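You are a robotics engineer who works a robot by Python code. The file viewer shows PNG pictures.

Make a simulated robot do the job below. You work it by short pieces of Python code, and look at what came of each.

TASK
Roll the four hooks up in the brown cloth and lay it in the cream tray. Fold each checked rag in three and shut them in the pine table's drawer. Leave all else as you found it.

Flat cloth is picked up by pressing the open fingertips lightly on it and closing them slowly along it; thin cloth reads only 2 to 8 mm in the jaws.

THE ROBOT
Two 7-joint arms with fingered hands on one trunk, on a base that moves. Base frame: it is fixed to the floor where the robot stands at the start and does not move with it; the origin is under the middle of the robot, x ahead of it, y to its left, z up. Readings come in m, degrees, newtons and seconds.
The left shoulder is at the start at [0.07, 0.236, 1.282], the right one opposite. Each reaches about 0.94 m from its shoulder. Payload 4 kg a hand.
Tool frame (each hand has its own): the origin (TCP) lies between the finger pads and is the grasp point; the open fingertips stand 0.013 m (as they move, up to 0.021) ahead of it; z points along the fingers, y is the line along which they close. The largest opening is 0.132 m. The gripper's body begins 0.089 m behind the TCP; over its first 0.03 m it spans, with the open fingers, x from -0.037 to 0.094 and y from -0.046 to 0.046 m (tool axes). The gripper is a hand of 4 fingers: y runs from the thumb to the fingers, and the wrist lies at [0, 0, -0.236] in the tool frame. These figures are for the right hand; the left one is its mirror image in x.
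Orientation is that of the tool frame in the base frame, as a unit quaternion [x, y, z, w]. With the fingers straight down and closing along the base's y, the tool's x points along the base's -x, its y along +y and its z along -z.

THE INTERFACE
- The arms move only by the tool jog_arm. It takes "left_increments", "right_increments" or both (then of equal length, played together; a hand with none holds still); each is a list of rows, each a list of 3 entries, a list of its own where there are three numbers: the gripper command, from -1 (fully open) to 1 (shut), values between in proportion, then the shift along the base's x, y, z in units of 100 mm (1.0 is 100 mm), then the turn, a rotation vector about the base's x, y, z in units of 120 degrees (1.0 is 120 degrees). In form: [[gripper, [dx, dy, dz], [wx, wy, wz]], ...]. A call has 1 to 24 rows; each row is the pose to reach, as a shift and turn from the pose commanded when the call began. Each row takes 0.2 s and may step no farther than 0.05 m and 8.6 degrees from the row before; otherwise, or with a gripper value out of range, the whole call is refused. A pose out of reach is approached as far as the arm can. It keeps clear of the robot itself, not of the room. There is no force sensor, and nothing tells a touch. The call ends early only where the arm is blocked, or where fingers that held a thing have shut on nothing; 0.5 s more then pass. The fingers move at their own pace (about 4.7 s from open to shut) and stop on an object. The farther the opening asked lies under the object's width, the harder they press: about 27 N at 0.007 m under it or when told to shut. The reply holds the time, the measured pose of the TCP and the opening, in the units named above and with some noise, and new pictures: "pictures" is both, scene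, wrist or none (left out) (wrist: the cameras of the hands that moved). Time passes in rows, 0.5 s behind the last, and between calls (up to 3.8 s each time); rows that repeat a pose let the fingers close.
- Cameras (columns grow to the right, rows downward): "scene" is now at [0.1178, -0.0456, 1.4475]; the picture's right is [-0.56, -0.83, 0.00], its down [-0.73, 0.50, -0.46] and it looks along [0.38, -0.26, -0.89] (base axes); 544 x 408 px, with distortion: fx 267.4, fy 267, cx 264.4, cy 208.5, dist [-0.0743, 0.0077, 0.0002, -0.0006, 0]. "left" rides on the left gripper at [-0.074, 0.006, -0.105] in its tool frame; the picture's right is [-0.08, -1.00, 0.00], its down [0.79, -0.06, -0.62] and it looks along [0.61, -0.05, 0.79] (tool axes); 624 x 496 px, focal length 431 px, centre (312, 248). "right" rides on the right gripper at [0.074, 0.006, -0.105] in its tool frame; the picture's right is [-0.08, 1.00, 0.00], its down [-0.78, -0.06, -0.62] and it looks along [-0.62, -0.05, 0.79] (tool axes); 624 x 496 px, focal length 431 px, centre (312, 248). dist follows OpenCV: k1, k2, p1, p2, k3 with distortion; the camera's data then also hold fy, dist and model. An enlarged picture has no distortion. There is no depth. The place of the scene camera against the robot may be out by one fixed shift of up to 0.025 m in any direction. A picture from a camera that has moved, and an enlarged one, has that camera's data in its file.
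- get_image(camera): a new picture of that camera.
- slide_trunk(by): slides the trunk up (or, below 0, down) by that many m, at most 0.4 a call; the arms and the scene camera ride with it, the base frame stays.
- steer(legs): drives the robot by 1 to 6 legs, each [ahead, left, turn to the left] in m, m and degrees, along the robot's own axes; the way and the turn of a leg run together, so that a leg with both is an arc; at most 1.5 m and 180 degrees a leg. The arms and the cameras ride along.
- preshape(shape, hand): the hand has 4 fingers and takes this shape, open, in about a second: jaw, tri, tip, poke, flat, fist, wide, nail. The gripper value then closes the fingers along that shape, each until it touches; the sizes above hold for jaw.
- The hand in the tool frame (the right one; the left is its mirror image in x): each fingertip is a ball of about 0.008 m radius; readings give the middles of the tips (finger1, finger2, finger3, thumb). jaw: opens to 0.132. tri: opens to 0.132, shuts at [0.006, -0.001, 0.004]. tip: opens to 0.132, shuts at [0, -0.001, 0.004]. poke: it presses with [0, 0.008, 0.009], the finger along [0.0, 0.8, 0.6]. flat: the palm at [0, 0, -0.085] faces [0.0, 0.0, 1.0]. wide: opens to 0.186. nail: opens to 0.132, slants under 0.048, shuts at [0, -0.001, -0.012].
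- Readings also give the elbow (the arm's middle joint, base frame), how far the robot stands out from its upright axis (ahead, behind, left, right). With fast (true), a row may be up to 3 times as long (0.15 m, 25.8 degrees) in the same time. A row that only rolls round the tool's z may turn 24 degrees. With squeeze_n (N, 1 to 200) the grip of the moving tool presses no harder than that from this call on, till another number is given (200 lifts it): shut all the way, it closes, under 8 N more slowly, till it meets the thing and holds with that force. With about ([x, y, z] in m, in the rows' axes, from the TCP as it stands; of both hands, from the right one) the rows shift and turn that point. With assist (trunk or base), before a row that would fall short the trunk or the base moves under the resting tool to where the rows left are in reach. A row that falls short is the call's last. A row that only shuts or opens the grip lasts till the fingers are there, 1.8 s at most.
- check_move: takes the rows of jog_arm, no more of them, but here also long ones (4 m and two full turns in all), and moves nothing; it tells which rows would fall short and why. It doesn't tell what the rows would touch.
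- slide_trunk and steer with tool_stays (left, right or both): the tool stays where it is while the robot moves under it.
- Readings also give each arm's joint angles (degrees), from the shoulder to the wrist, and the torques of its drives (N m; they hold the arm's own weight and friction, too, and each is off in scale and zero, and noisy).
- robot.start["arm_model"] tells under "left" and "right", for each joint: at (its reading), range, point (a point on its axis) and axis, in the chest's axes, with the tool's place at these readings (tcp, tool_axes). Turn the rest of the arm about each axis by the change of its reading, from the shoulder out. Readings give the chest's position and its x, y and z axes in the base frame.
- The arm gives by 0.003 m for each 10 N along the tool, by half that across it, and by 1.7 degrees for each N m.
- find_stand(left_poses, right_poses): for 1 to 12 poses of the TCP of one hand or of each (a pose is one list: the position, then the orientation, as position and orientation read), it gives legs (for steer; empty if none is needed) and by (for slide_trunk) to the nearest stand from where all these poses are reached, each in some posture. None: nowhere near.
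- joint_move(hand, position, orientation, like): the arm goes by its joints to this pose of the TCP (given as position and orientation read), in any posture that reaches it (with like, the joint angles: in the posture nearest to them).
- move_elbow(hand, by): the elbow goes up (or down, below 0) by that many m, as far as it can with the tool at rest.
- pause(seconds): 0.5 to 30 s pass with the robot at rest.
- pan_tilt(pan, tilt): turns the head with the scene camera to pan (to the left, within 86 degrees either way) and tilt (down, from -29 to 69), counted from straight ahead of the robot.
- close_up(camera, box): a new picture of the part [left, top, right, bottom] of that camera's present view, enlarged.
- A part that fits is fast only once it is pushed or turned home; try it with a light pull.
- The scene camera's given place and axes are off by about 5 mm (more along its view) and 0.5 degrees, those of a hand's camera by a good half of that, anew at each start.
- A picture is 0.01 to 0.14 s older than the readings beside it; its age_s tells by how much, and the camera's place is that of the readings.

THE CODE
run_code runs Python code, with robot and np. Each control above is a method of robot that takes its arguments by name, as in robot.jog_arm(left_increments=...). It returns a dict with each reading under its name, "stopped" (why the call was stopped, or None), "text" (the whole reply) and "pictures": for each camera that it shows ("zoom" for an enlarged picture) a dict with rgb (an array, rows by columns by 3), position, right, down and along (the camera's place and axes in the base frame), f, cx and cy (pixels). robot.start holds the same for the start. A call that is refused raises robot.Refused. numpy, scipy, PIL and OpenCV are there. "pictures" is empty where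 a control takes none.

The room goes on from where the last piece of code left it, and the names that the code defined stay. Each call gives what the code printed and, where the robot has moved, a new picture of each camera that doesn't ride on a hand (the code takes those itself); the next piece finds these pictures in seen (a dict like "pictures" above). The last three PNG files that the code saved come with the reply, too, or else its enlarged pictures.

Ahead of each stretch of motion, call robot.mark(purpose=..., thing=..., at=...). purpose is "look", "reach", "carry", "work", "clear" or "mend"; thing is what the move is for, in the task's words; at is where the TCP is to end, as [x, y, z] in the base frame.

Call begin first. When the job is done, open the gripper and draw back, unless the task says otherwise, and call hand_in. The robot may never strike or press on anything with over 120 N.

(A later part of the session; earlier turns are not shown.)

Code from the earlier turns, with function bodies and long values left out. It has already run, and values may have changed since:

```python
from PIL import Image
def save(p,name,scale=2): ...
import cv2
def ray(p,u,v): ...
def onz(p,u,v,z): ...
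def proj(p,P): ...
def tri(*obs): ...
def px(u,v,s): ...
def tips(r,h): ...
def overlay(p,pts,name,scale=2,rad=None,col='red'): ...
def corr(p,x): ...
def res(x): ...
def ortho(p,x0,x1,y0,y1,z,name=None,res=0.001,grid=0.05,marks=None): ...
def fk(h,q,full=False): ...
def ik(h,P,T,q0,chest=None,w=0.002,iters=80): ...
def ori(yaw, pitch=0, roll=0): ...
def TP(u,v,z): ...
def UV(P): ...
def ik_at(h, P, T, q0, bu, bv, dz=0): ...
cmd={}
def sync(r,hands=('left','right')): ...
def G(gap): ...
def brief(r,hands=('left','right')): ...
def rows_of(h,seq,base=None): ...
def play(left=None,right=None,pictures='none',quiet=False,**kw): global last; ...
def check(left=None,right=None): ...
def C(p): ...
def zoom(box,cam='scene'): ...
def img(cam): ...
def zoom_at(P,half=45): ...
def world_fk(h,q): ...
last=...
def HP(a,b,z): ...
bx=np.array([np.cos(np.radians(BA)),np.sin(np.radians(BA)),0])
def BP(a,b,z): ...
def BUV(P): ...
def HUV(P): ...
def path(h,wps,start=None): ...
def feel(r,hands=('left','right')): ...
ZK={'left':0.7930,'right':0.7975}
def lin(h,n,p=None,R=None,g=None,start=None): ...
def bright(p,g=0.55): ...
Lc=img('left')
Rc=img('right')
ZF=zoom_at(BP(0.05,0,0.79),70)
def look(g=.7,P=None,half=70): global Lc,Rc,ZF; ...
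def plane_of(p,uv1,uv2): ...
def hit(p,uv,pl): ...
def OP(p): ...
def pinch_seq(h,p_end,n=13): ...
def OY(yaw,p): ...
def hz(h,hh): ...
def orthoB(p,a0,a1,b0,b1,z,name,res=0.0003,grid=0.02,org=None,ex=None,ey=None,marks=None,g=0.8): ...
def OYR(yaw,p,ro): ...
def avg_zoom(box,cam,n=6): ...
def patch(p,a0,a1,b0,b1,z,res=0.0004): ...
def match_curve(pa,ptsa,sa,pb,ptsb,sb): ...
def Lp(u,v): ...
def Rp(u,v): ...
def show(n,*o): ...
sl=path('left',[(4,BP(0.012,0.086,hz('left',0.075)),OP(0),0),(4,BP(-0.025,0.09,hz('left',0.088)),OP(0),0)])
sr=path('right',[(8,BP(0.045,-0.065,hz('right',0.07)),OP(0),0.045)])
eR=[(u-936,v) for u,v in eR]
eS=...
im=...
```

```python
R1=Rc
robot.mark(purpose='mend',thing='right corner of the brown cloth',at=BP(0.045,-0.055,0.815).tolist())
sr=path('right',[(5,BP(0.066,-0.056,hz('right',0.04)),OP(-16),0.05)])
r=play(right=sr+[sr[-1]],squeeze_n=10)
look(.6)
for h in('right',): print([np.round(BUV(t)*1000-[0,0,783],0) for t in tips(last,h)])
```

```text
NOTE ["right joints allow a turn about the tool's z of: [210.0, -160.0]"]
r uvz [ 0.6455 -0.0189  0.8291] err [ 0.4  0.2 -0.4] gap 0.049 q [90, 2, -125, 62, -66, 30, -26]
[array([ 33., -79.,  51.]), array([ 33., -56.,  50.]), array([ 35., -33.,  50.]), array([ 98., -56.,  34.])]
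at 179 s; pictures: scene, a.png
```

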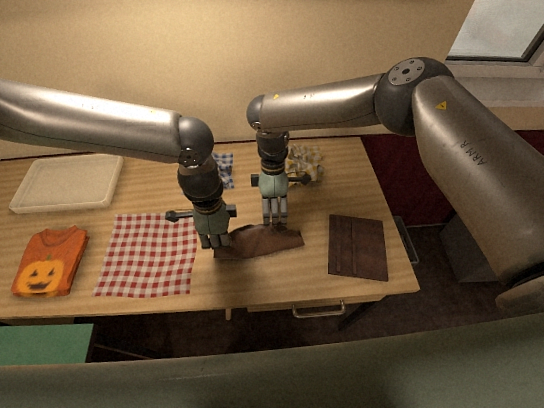

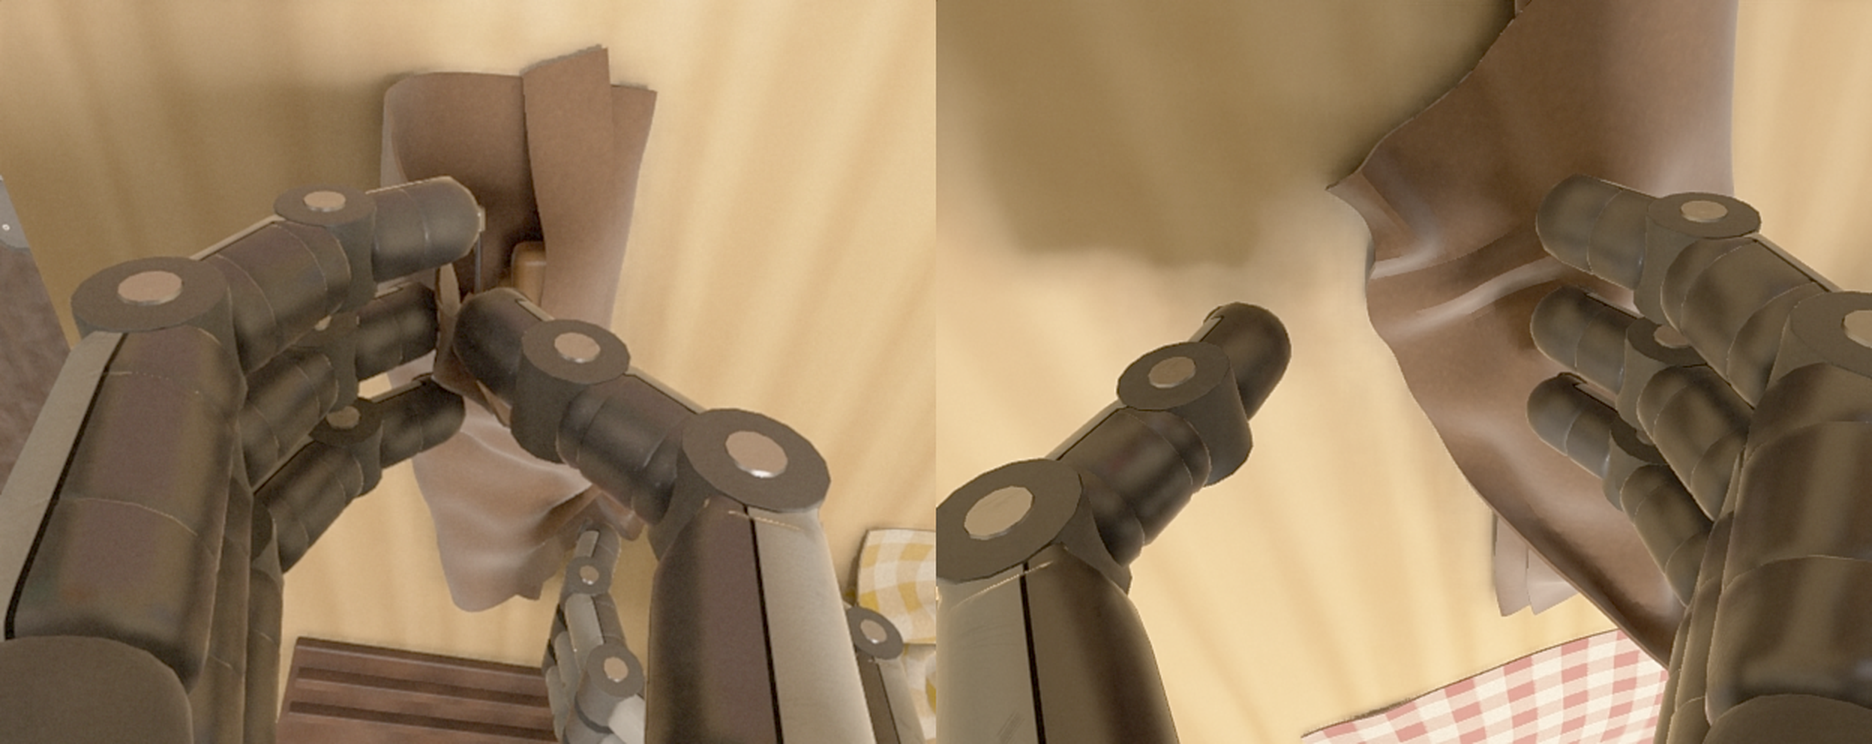

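```python
eR2=[(1327,186),(1345,200),(1365,220),(1372,255),(1366,290),(1372,322),(1395,360),(1415,400),(1450,455),(1490,508),(1550,565),(1610,615),(1665,668)]
eR2=[(u-936,v) for u,v in eR2]
for o in match_curve(R1,eR,1.5,Rc,eR2,1.5):
    if o: print(np.round(BUV(o[0])*1000-[0,0,783],0),o[1])
show('c',(R1,*px(1313-936,176,1.5)),(Rc,*px(1327-936,186,1.5)))
show('p1',(R1,*px(1346-936,248,1.5)),(Rc,*px(1372-936,270,1.5)))
show('p2',(R1,*px(1353-936,303,1.5)),(Rc,*px(1378-936,333,1.5)))
show('ridge',(R1,*px(1500-936,266,1.5)),(Rc,*px(1545-936,268,1.5)))
```

```text
[ 70. -72.   3.] 0.0
[ 65. -65.   2.] 0.0
[ 63. -55.   6.] 0.0
[ 65. -37.   5.] 0.0001
[ 60. -20.   6.] 0.0001
[56. -8. 12.] 0.0001
[49. 11. 14.] 0.0001
[43. 18. 34.] 0.0001
[31. 29. 49.] 0.0001
[18. 38. 70.] 0.0
[-5. 81. 67.] 0.0013
[-46. 178.  37.] 0.0094
c [ 71. -72.   1.] [0.0004, 0.0004]
p1 [ 63. -51.   7.] [0.0, 0.0]
p2 [ 64. -31.   6.] [0.0, 0.0]
ridge [ 18. -44.  12.] [0.0002, 0.0002]
at 179 s; pictures: none, as the robot has not moved
```

```python
sl=path('left',[(4,BP(-0.06,0.093,hz('left',0.078)),OP(0),0),(4,BP(-0.092,0.095,hz('left',0.05)),OP(0),0)])
sr=path('right',[(8,BP(0.045,-0.056,hz('right',0.065)),OP(-12),0.05)])
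r=play(left=sl,right=sr,squeeze_n=10)
look(.6,BP(0.0,0,0.80),60)
```

```text
NOTE ["left joints allow a turn about the tool's z of: [180.0, -170.0]", "right joints allow a turn about the tool's z of: [200.0, -170.0]"]
l uvz [0.492  0.1364 0.8347] err [ 0.7  0.1 -0.3] gap 0.0067 q [94, 23, -123, 120, -61, -12, 1]
r uvz [ 0.6243 -0.0182  0.8541] err [ 0.2  0.3 -0.4] gap 0.049 q [94, 8, -120, 77, -66, 22, -18]
at 181 s; pictures: scene, a.png, c.png
```

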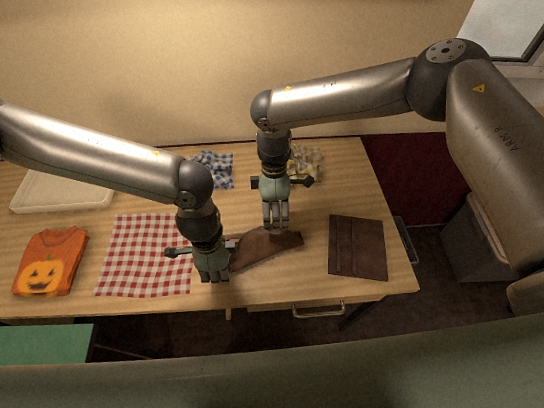

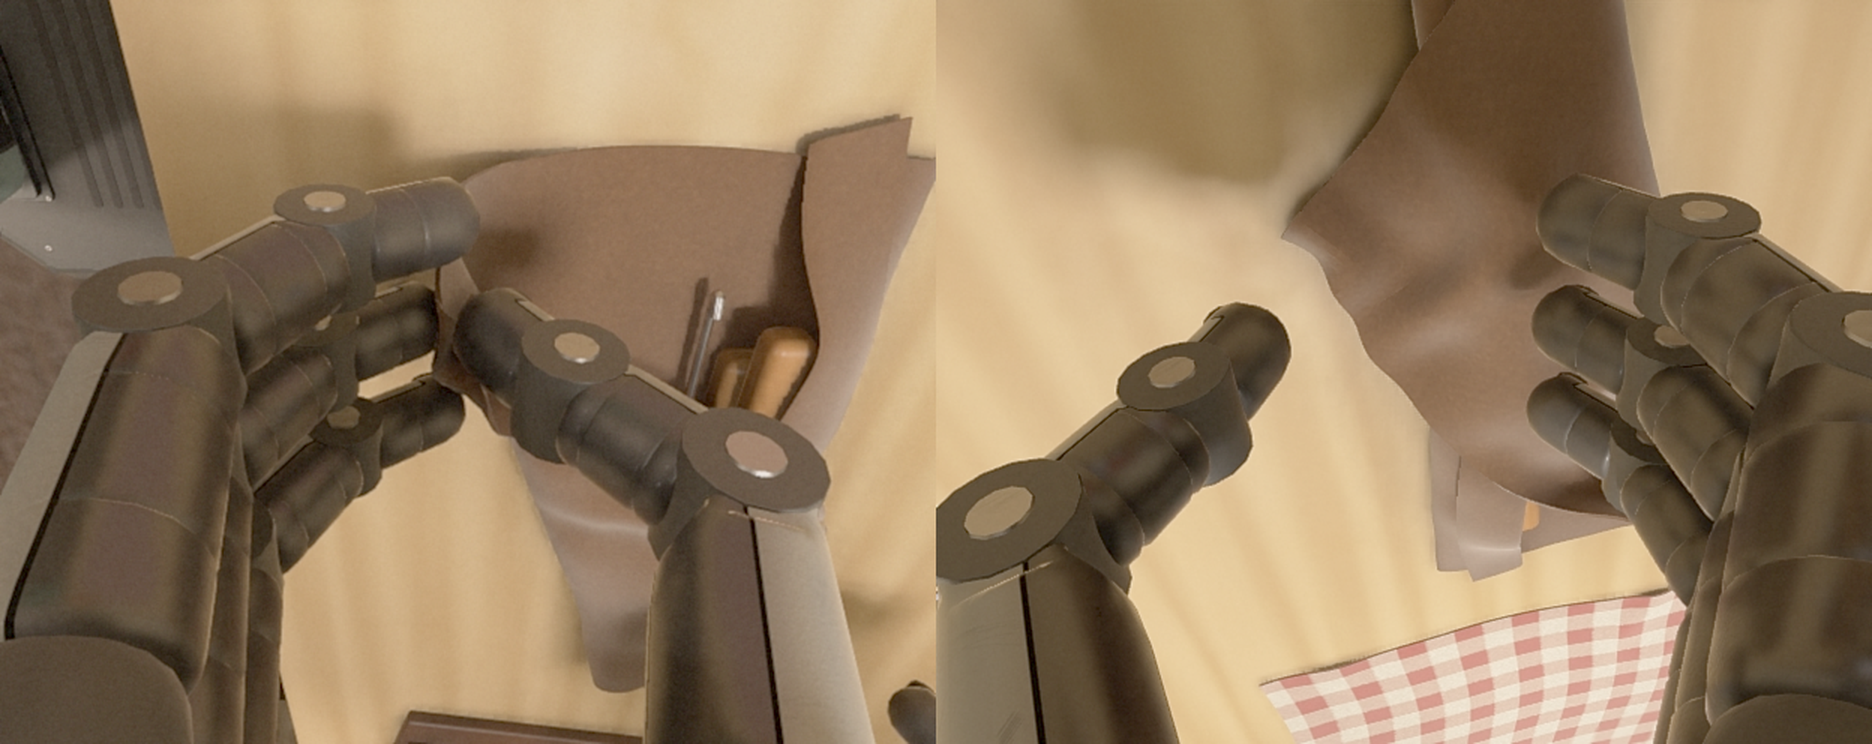

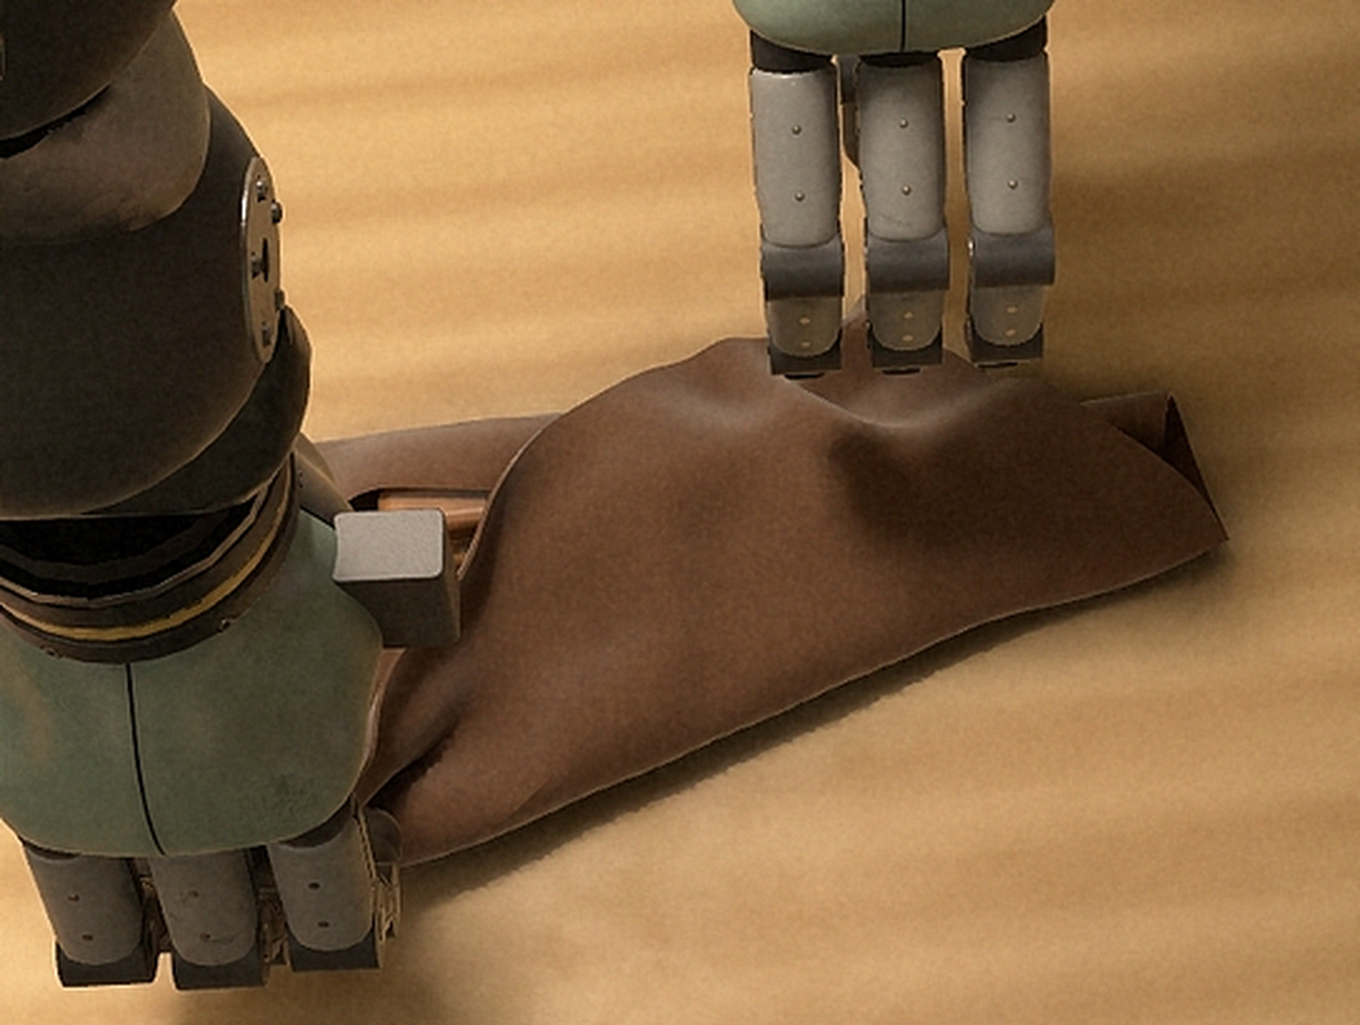

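```python
R1=Rc
def by_thumb(h,a,b,hh,R,g):
    # TCP so that the thumb tip's centre is at (a,b) and hh over the cloth
    off=R@np.array([0,-(g/2+0.009),0.004])
    return BP(a,b,ZK[h]-0.004+hh-0.008)-off
def by_finger(h,a,b,hh,R,g):
    off=R@np.array([0,(g/2+0.008),0.005])
    return BP(a,b,ZK[h]-0.005+hh-0.008)-off
p=by_thumb('right',0.092,-0.018,0.024,OP(-20),0.066);print(BUV(p))
sr=path('right',[(6,p,OP(-20),0.066)])
check(right=sr+lin('right',2,by_thumb('right',0.085,-0.018,0.009,OP(-20),0.066),start=sr[-1]))
```

```text
[ 0.0539 -0.018   0.8276]
every row is in reach
right fingertips at the last pose, as now bent (base frame): [[0.591, -0.06, 0.819], [0.594, -0.037, 0.819], [0.598, -0.015, 0.819], [0.657, -0.045, 0.797]]
at 181 s; pictures: scene
```

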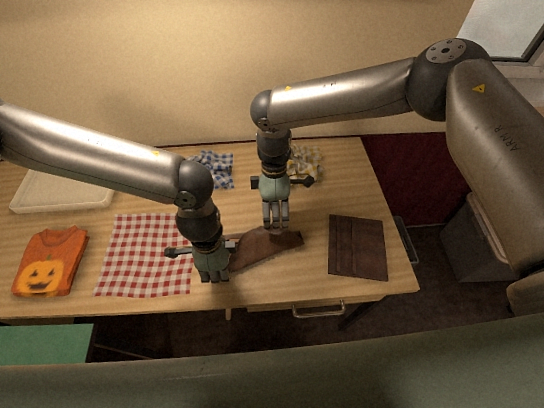

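```python
r=play(right=sr+[sr[-1]],squeeze_n=10)
look(.6)
print([np.round(BUV(t)*1000-[0,0,783],0) for t in tips(last,'right')])
```

```text
NOTE ["right joints allow a turn about the tool's z of: [210.0, -160.0]"]
r uvz [0.6349 0.0199 0.8269] err [ 0.9  0.7 -0.7] gap 0.0655 q [88, -6, -127, 53, -68, 37, -28]
[array([ 15., -40.,  53.]), array([ 14., -17.,  53.]), array([15.,  5., 53.]), array([ 93., -17.,  26.])]
at 183 s; pictures: scene, a.png
```

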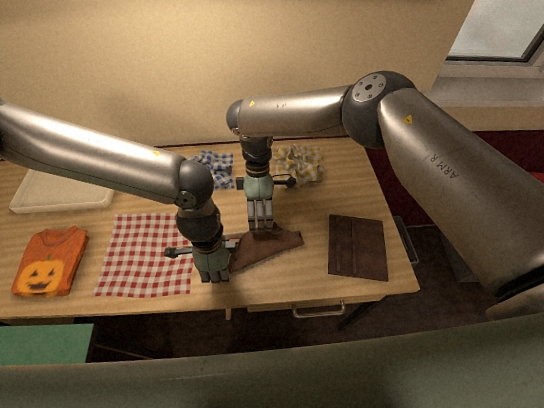

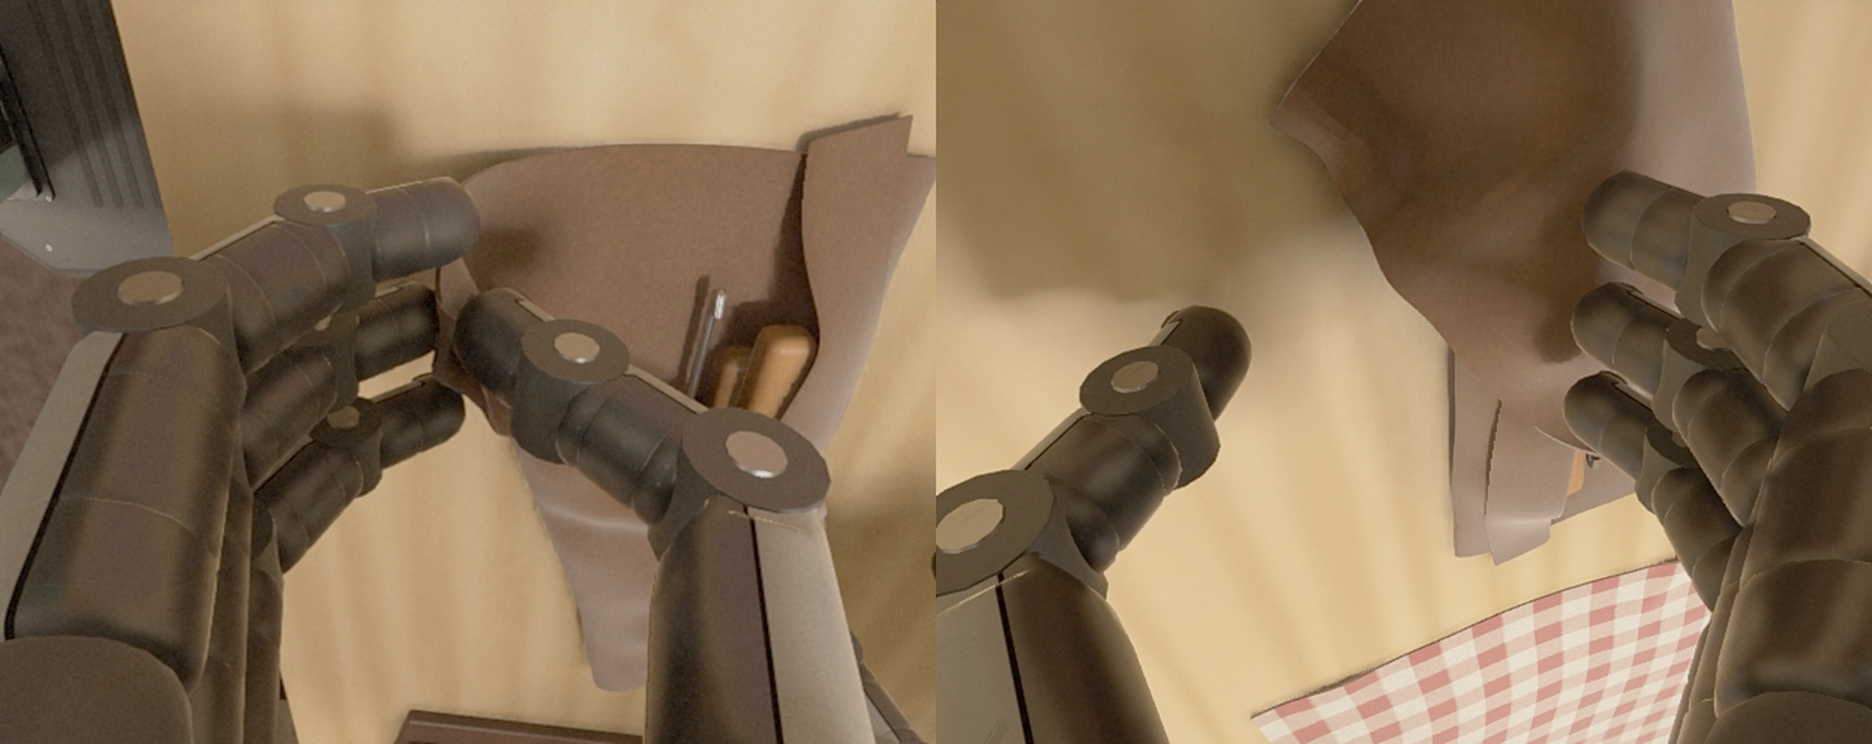

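```python
e1=[(1281,237),(1310,252),(1325,272),(1336,298),(1355,323),(1367,352),(1400,388),(1430,427),(1462,460),(1500,484),(1550,506),(1610,516)]
e2=[(1270,123),(1300,145),(1320,162),(1335,190),(1365,230),(1380,265),(1400,293),(1435,325),(1460,362),(1500,400),(1540,428),(1580,448)]
e1=[(u-936,v) for u,v in e1];e2=[(u-936,v) for u,v in e2]
for o in match_curve(R1,e1,1.5,Rc,e2,1.5):
    if o: print(np.round(BUV(o[0])*1000-[0,0,783],0),o[1])
show('c',(R1,*px(1281-936,237,1.5)),(Rc,*px(1270-936,123,1.5)))
show('k1',(R1,*px(1367-936,352,1.5)),(Rc,*px(1381-936,268,1.5)))
show('hem corner',(R1,*px(1474-936,580,1.5)),(Rc,*px(1495-936,564,1.5)),(Lc,*px(912,118,1.5)))
show('hem fold',(R1,*px(1522-936,565,1.5)),(Rc,*px(1550-936,540,1.5)),(Lc,*px(806,137,1.5)))
S=zoom_at(BP(0,0,0.80),60)
eS=[(480,530),(495,490),(520,450),(555,415),(600,395),(640,372),(690,356),(725,338),(770,340)]
for o in match_curve(ZF,eS,2.5,R1,e1,1.5):
    if o: print('S',np.round(BUV(o[0])*1000-[0,0,783],0),o[1])
orthoB(Rc,-0.06,0.12,-0.14,0.14,0.80,'a.png')
orthoB(Lc,-0.12,0.06,-0.10,0.16,0.80,'b.png')
```

```text
[ 66. -50.   3.] 0.0
[ 59. -41.  -3.] 0.0
[ 56. -35.   0.] 0.0
[ 54. -31.  10.] 0.0
[ 50. -21.   9.] 0.0001
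[ 48. -14.  15.] 0.0
[40. -3. 22.] 0.0
[32. 12. 26.] 0.0001
[24. 20. 35.] 0.0
[12. 32. 38.] 0.0001
[-15.  73.  15.] 0.0035
[-43. 107.  -7.] 0.0147
c [ 67. -50.   3.] [0.0004, 0.0004]
k1 [ 49. -17.  17.] [0.0017, 0.0017]
hem corner [ 12. 133.   4.] [0.001, 0.0012, 0.002]
hem fold [-12. 127.   6.] [0.0015, 0.001, 0.0025]
S [31. 30. -7.] 0.0
S [26. 24. 23.] 0.0
S [27. 16. 40.] 0.0012
S [29.  6. 50.] 0.0019
S [31. -4. 58.] 0.0005
S [ 34. -14.  64.] 0.0
S [ 42. -25.  56.] 0.0
S [ 46. -34.  57.] 0.0
S [ 53. -45.  44.] 0.0
at 183 s; pictures: a.png, b.png
```

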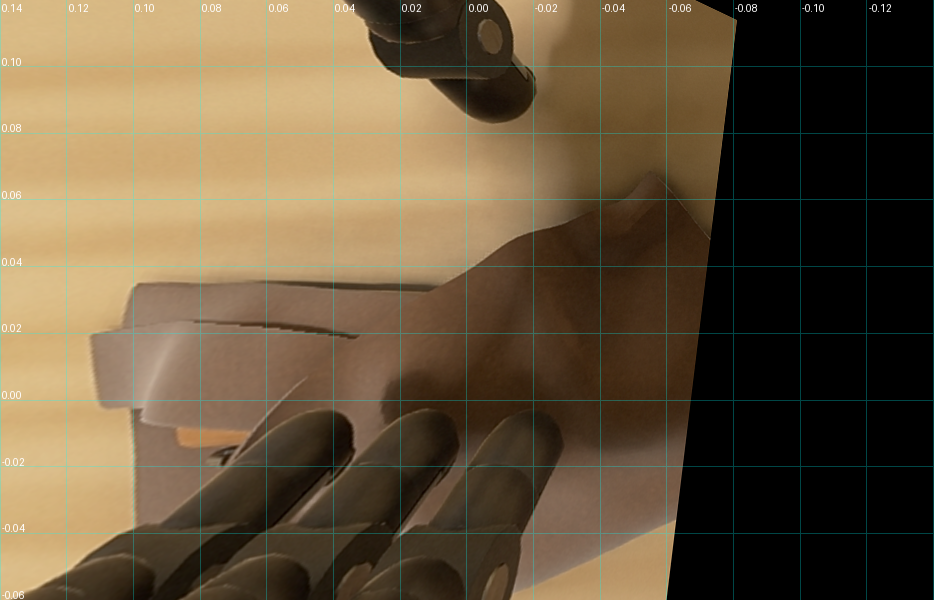

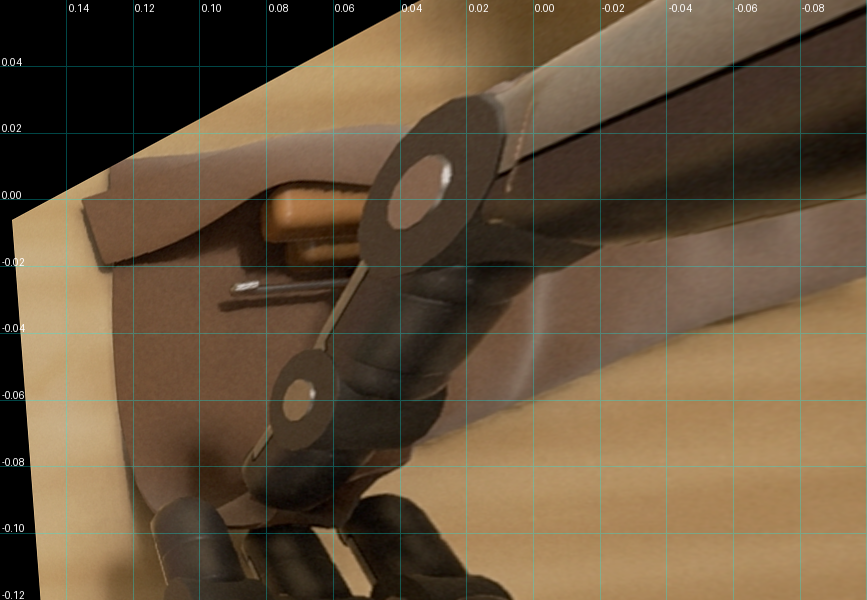

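```python
Rr=OP(-20);g=0.066
T=lambda a,b,h,g=g:by_thumb('right',a,b,h,Rr,g)
sr=path('right',[(4,T(0.066,0.0,0.0095),Rr,g),(3,T(0.044,-0.002,0.0095),Rr,g),(3,T(0.042,-0.02,0.013),Rr,g),(3,T(0.041,-0.03,0.028),Rr,g)])
r=play(right=sr+[sr[-1]],squeeze_n=10)
look(.6,BP(0.0,0,0.80),60)
print([np.round(BUV(t)*1000-[0,0,783],0) for t in tips(last,'right')])
```

```text
NOTE ["right joints allow a turn about the tool's z of: [200.0, -170.0]"]
r uvz [0.5828 0.0093 0.8312] err [ 0.1  0.7 -0.4] gap 0.0655 q [89, 4, -119, 73, -68, 26, -19]
[array([-37., -52.,  58.]), array([-38., -29.,  57.]), array([-37.,  -7.,  58.]), array([ 42., -29.,  30.])]
at 186 s; pictures: scene, a.png, c.png
```

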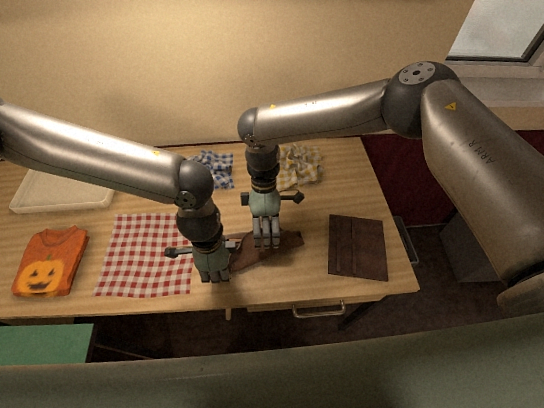

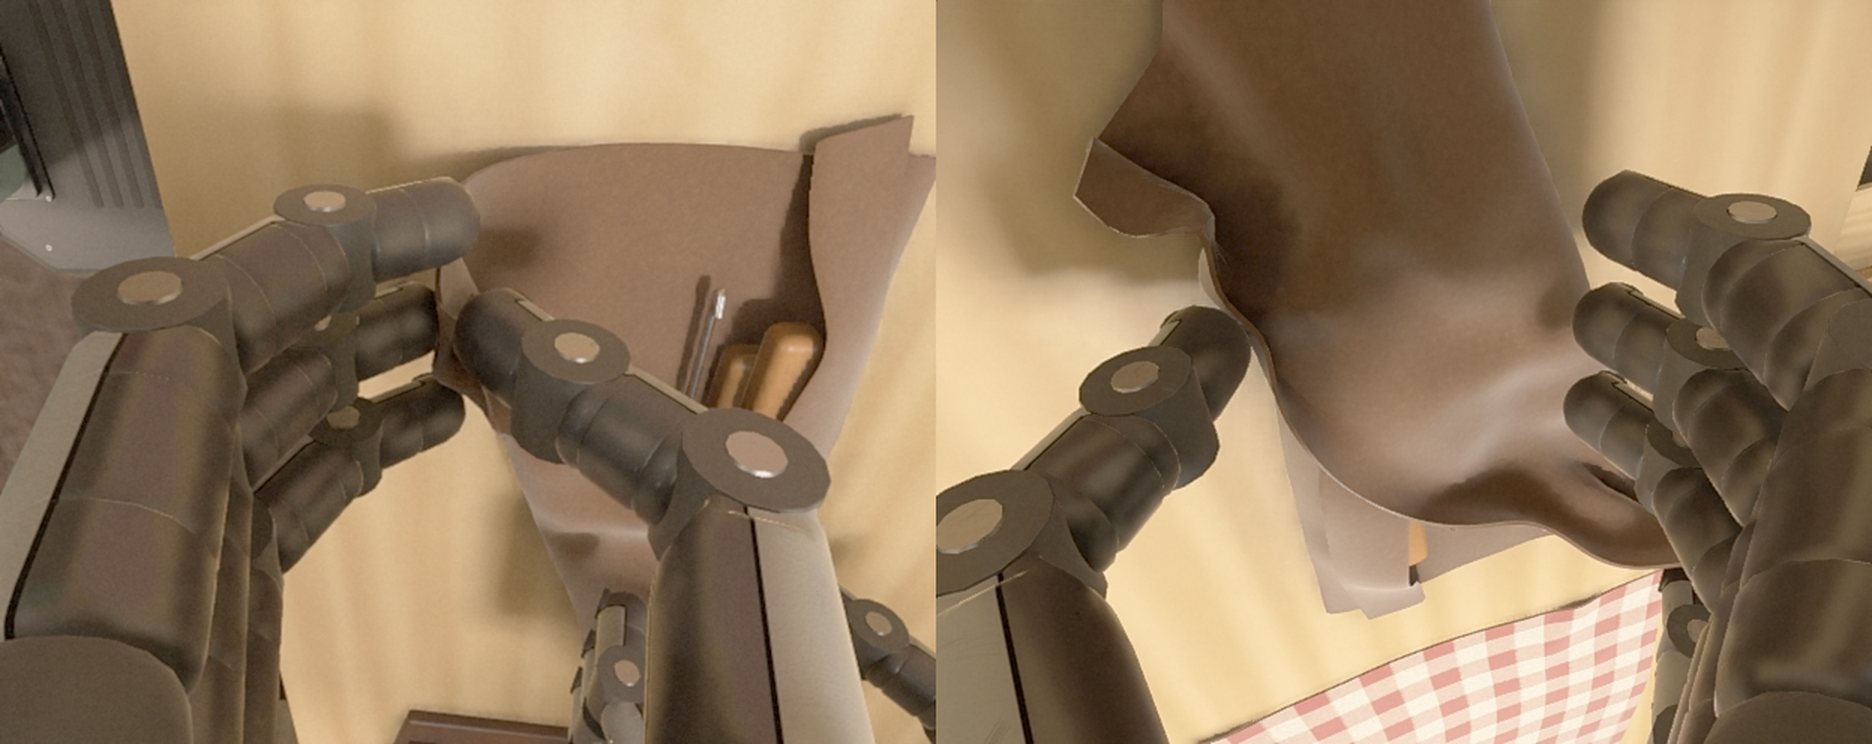

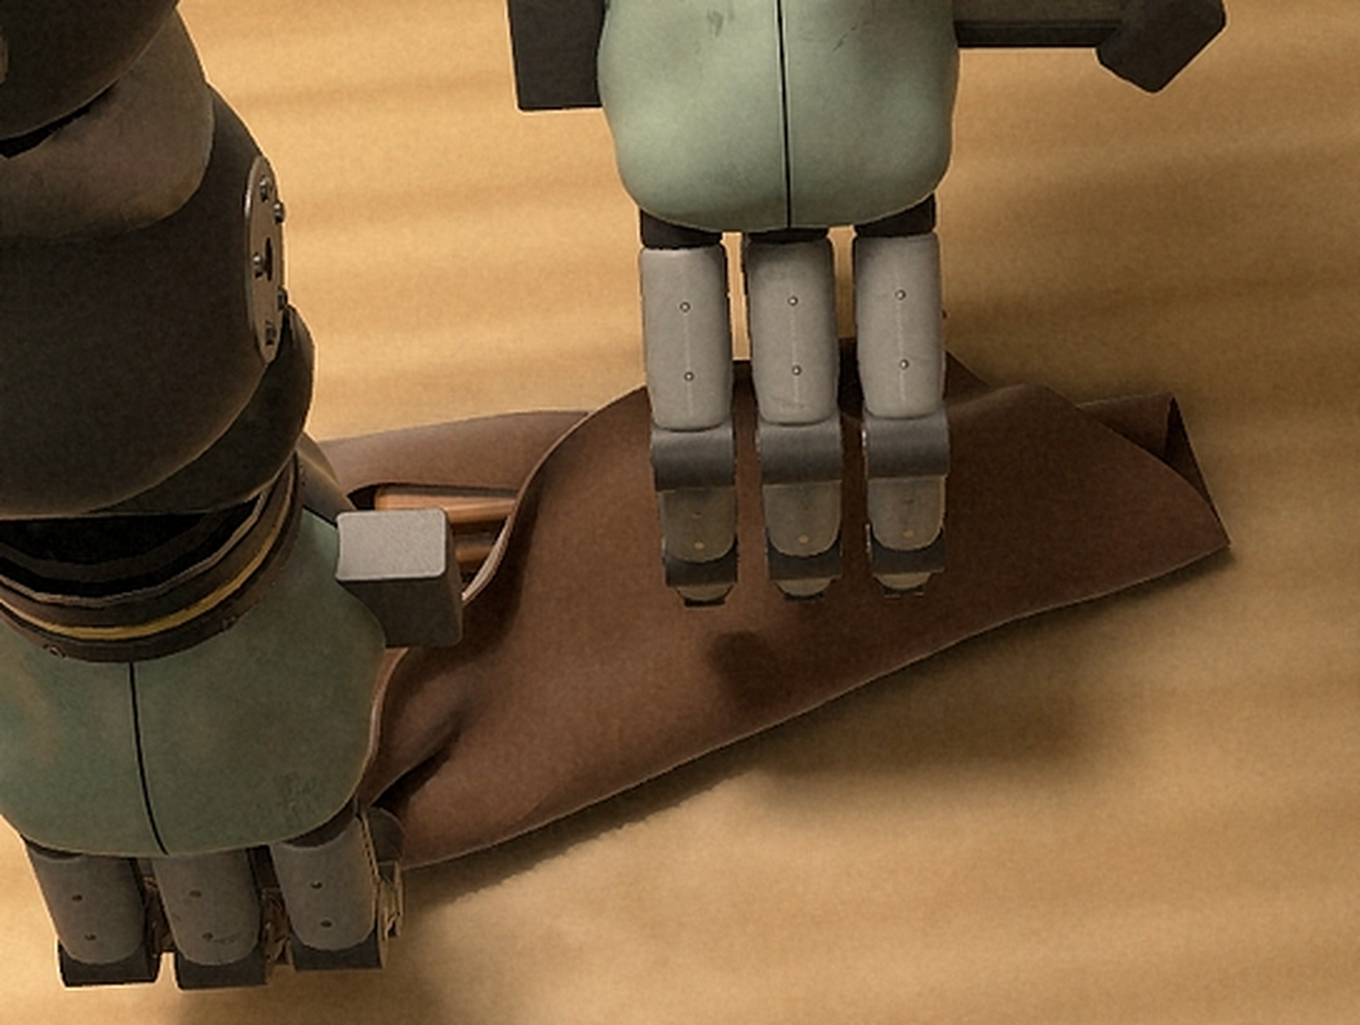

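```python
e3=[(1096,139),(1150,172),(1190,192),(1213,218),(1206,250),(1222,295),(1250,325),(1270,360),(1280,410),(1305,450),(1350,492),(1420,520),(1500,522),(1550,530),(1600,560),(1670,568)]
e3=[(u-936,v) for u,v in e3]
eS=[(470,600),(500,565),(515,510),(530,475),(565,437),(600,408),(640,390),(742,362),(850,340),(945,350)]
for o in match_curve(ZF,eS,2.5,Rc,e3,1.5):
    if o: print('S',np.round(BUV(o[0])*1000-[0,0,783],0),o[1])
# calibration check on right middle fingertip
t=tips(last,'right');print(proj(ZF,t)*2.5, proj(Rc,t)*1.5+[936,0])
for uv in [(742,362),(850,340)]:
    o,d=ray(ZF,*px(*uv,2.5));s=((BP(0.033,0,0)-o)@bx)/(d@bx);print(np.round(BUV(o+s*d)*1000-[0,0,783]))
```

```text
S [-22.  27.  61.] 0.0
S [-14.  20.  63.] 0.0
S [26. 20. 13.] 0.0
S [19. 14. 43.] 0.0002
S [21.  4. 53.] 0.0018
S [23. -5. 63.] 0.0024
S [ 23. -14.  70.] 0.0017
S [ 30. -37.  73.] 0.0
S [ 34. -63.  73.] 0.0
S [ 41. -83.  60.] 0.004
[[823.3036 649.0266]
 [721.1871 659.158 ]
 [621.5221 659.5619]
 [707.1232 408.739 ]] [[1618.2067  206.3742]
 [1605.0616  310.6662]
 [1592.4788  397.3387]
 [1194.6639  340.9108]]
[ 33. -37.  67.]
[ 33. -63.  75.]
at 186 s; pictures: none, as the robot has not moved
```

```python
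Z=C(ZF);print(proj(Z,t)*2.5)
for o in match_curve(Z,eS,2.5,Rc,e3,1.5):
    if o: print('S',np.round(BUV(o[0])*1000-[0,0,783],0),o[1])
for uv in [(742,362),(850,340)]:
    o,d=ray(Z,*px(*uv,2.5));s=((BP(0.033,0,0)-o)@bx)/(d@bx);print(np.round(BUV(o+s*d)*1000-[0,0,783]))
_look=look
def look(g=.7,P=None,half=70):
    global ZF
    _look(g,P,half)
    if P is not None: ZF=C(ZF)
```

```text
[[908.1361 557.1465]
 [809.1533 566.7477]
 [712.6572 566.9167]
 [790.7558 327.9875]]
S [-46.  48.  66.] 0.0
S [-31.  43.  52.] 0.0
S [-12.  40.  43.] 0.0001
S [-3. 36. 42.] 0.0001
S [21. 29. 17.] 0.0
S [19. 20. 35.] 0.0
S [23. 10. 35.] 0.0
S [  0. -16.  87.] 0.0
S [ 34. -43.  36.] 0.0
S [ 48. -68.   8.] 0.0022
[ 33. -16.  30.]
[ 33. -43.  38.]
at 186 s; pictures: none, as the robot has not moved
```

```python
R2=OP(-16)
sr=path('right',[(9,by_thumb('right',0.044,-0.036,0.027,OP(-19),0.02),OP(-19),0.02),(3,by_thumb('right',0.044,-0.038,0.017,R2,0.012),R2,0.012)])
r=play(right=sr+[sr[-1]],squeeze_n=10)
look(.6)
print([np.round(BUV(t)*1000-[0,0,783],0) for t in tips(last,'right')])
```

```text
NOTE ["right joints allow a turn about the tool's z of: [200.0, -170.0]"]
r uvz [0.6114 0.0002 0.8104] err [ 1.1  0.2 -0.1] gap 0.0132 q [88, 3, -121, 69, -66, 24, -21]
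[array([ 20., -60.,  27.]), array([ 21., -38.,  27.]), array([ 21., -15.,  28.]), array([ 41., -37.,  25.])]
at 190 s; pictures: scene, a.png
```

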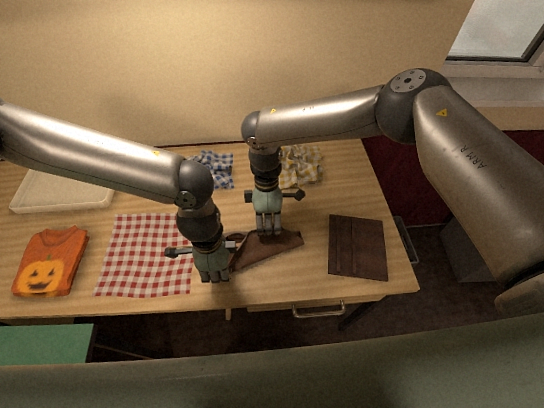

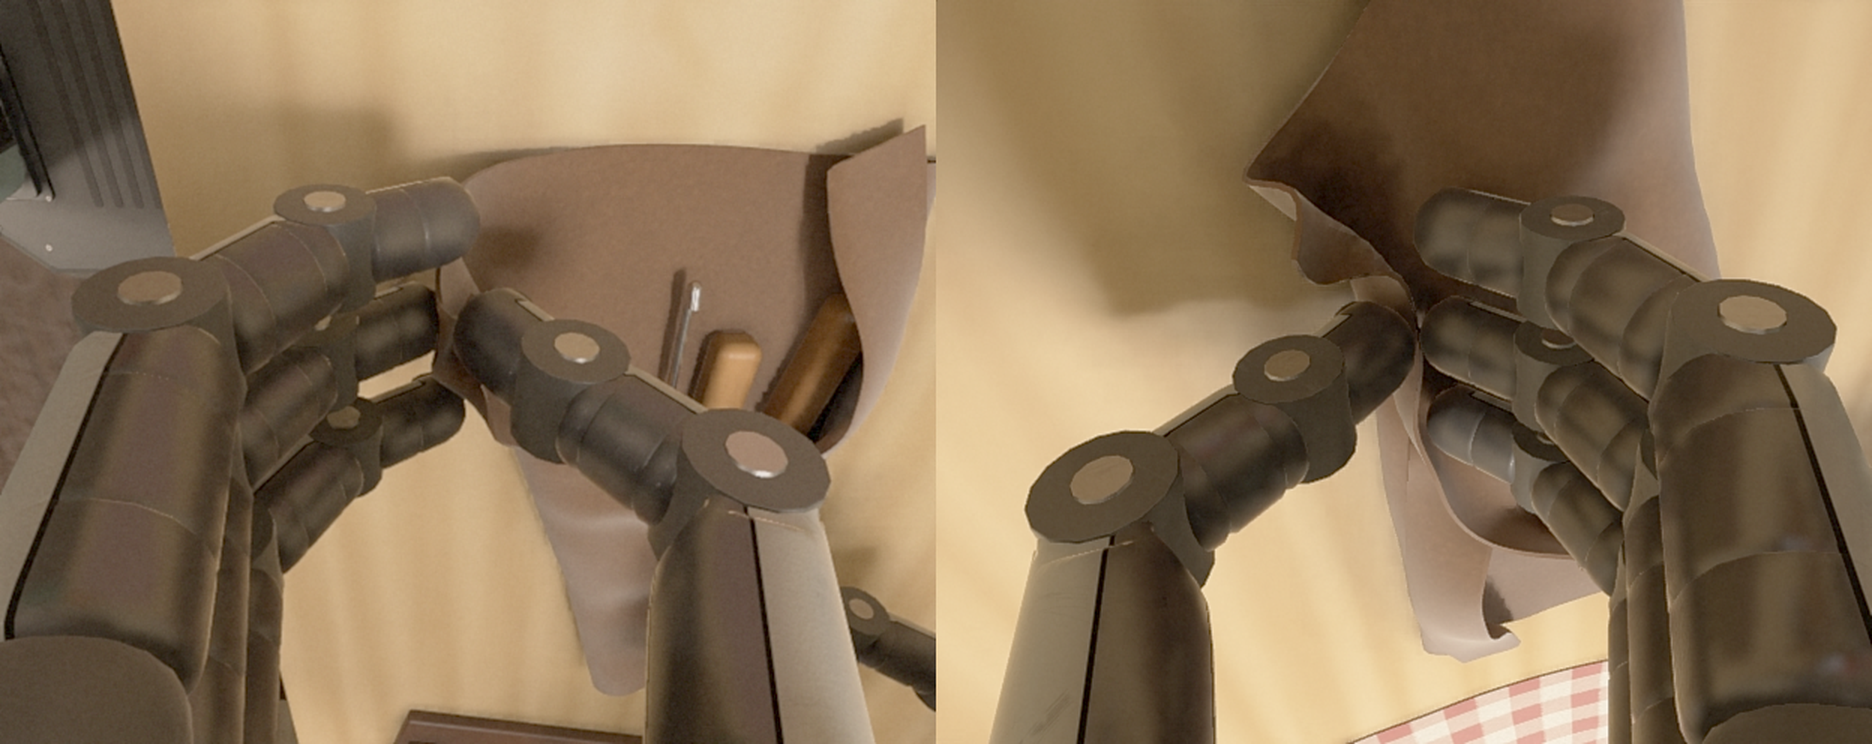

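```python
robot.mark(purpose='mend',thing='outer flap of the brown cloth',at=BP(-0.11,-0.075,0.81).tolist())
p0=cmd['right'][0]
s=lin('right',4,p0+bx*0.002,None,0.0);s+=[s[-1]]
s+=path('right',[(3,BP(0.03,-0.043,hz('right',0.05)),OP(-12),0),(4,BP(0.0,-0.055,hz('right',0.08)),OP(-4),0)],start=s[-1])
r=play(right=s,squeeze_n=10)
look(.6,BP(-0.02,0,0.80),60)
```

```text
NOTE ["right joints allow a turn about the tool's z of: [180.0, -180.0]", 'stopped in row 12 (right hand): the held thing left the tool; the commanded pose is now the measured one']
r uvz [ 0.5795 -0.0159  0.8696] err [0.4 0.3 0.1] gap 0.0 q [98, 14, -117, 99, -64, 7, -4]
STOPPED stopped in row 12 (right hand): the held thing left the tool; the commanded pose is now the measured one
at 193 s; pictures: scene, a.png, c.png
```

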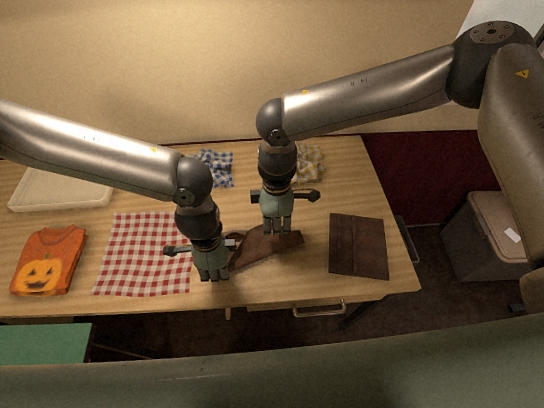

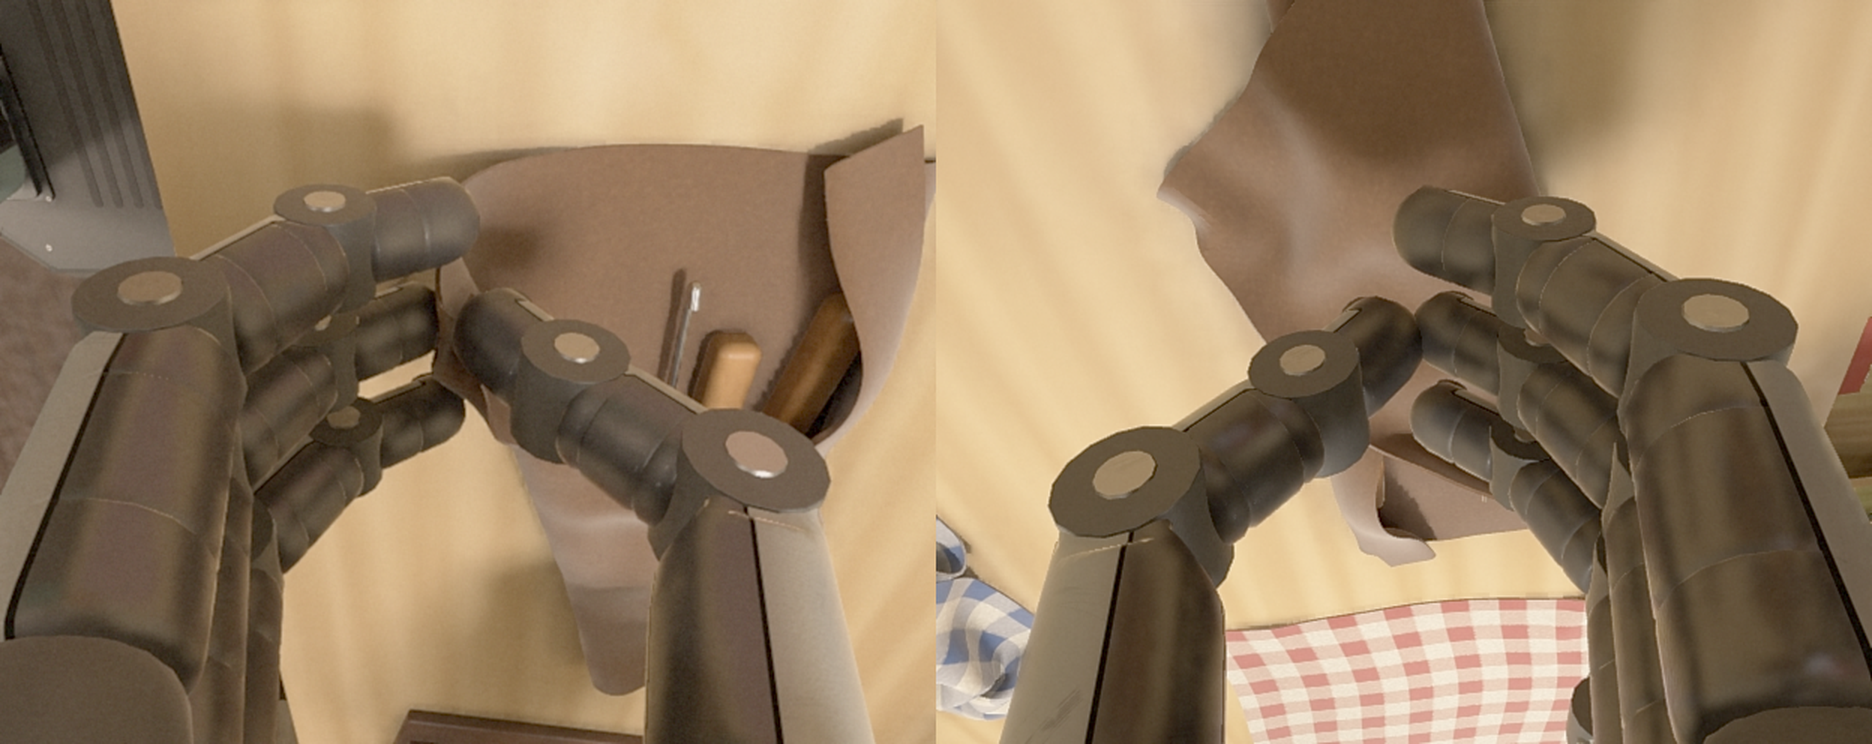

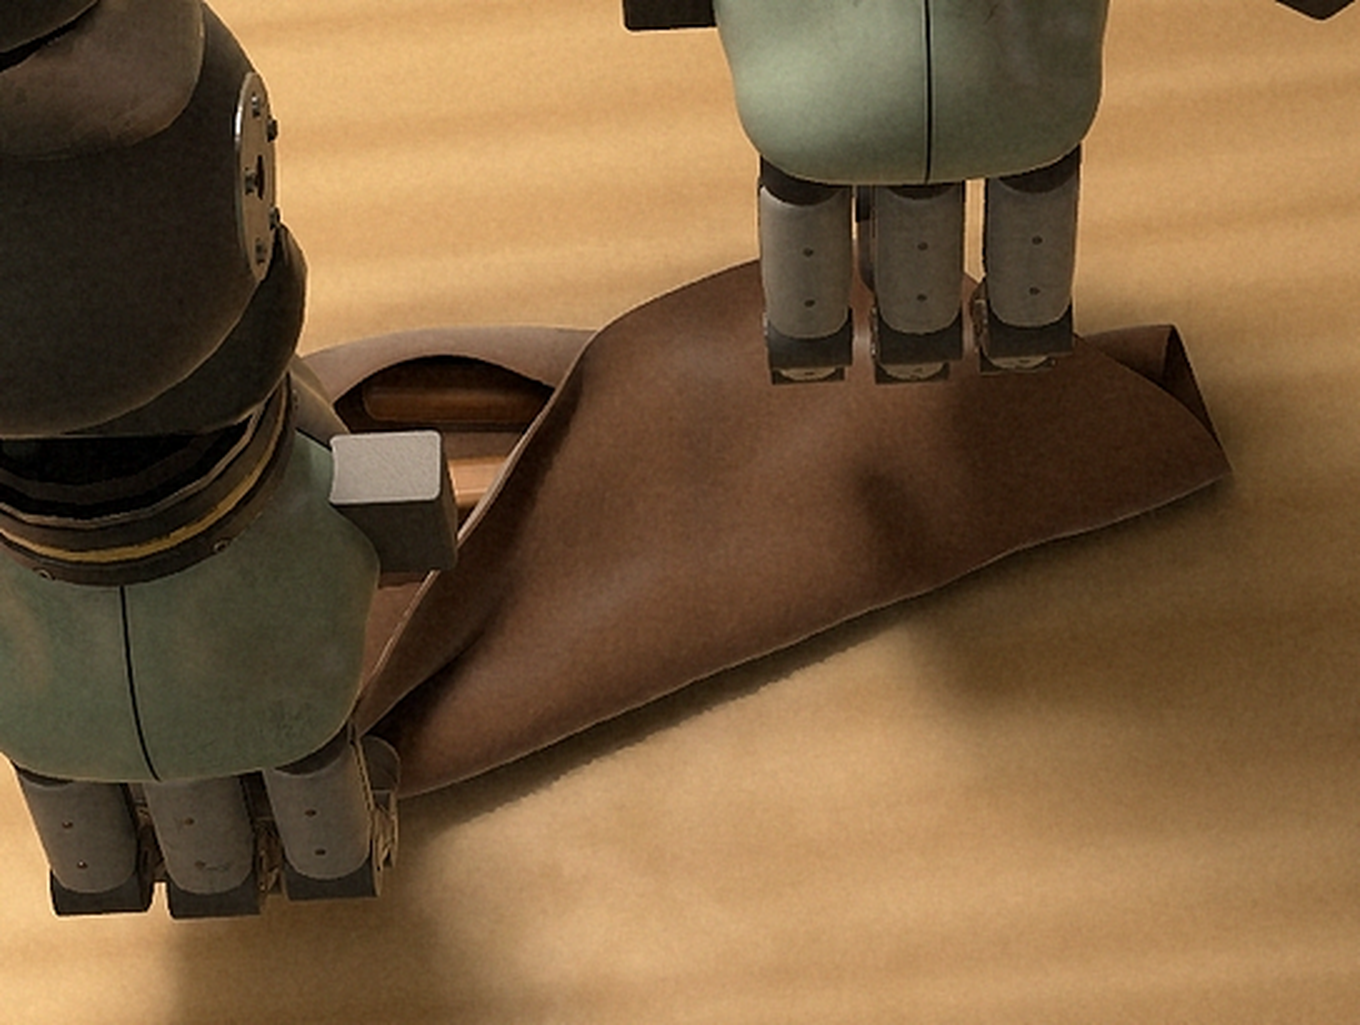

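```python
R1=Rc
robot.mark(purpose='mend',thing='right half of the brown flap',at=by_thumb('right',0.066,0,0.01,Rr,0.06).tolist())
g=0.06
sr=path('right',[(11,by_thumb('right',0.08,-0.005,0.024,Rr,g),Rr,g)])
r=play(right=sr+[sr[-1]],squeeze_n=10)
look(.6,BP(-0.02,0,0.80),60)
print([np.round(BUV(t)*1000-[0,0,783],0) for t in tips(last,'right')])
```

```text
NOTE ["right joints allow a turn about the tool's z of: [210.0, -170.0]"]
r uvz [0.6253 0.0332 0.8268] err [0.1 0.7 0.2] gap 0.0578 q [89, -6, -125, 56, -68, 36, -25]
[array([  8., -27.,  52.]), array([ 8., -5., 52.]), array([ 8., 19., 52.]), array([79., -4., 27.])]
at 196 s; pictures: scene, a.png, c.png
```

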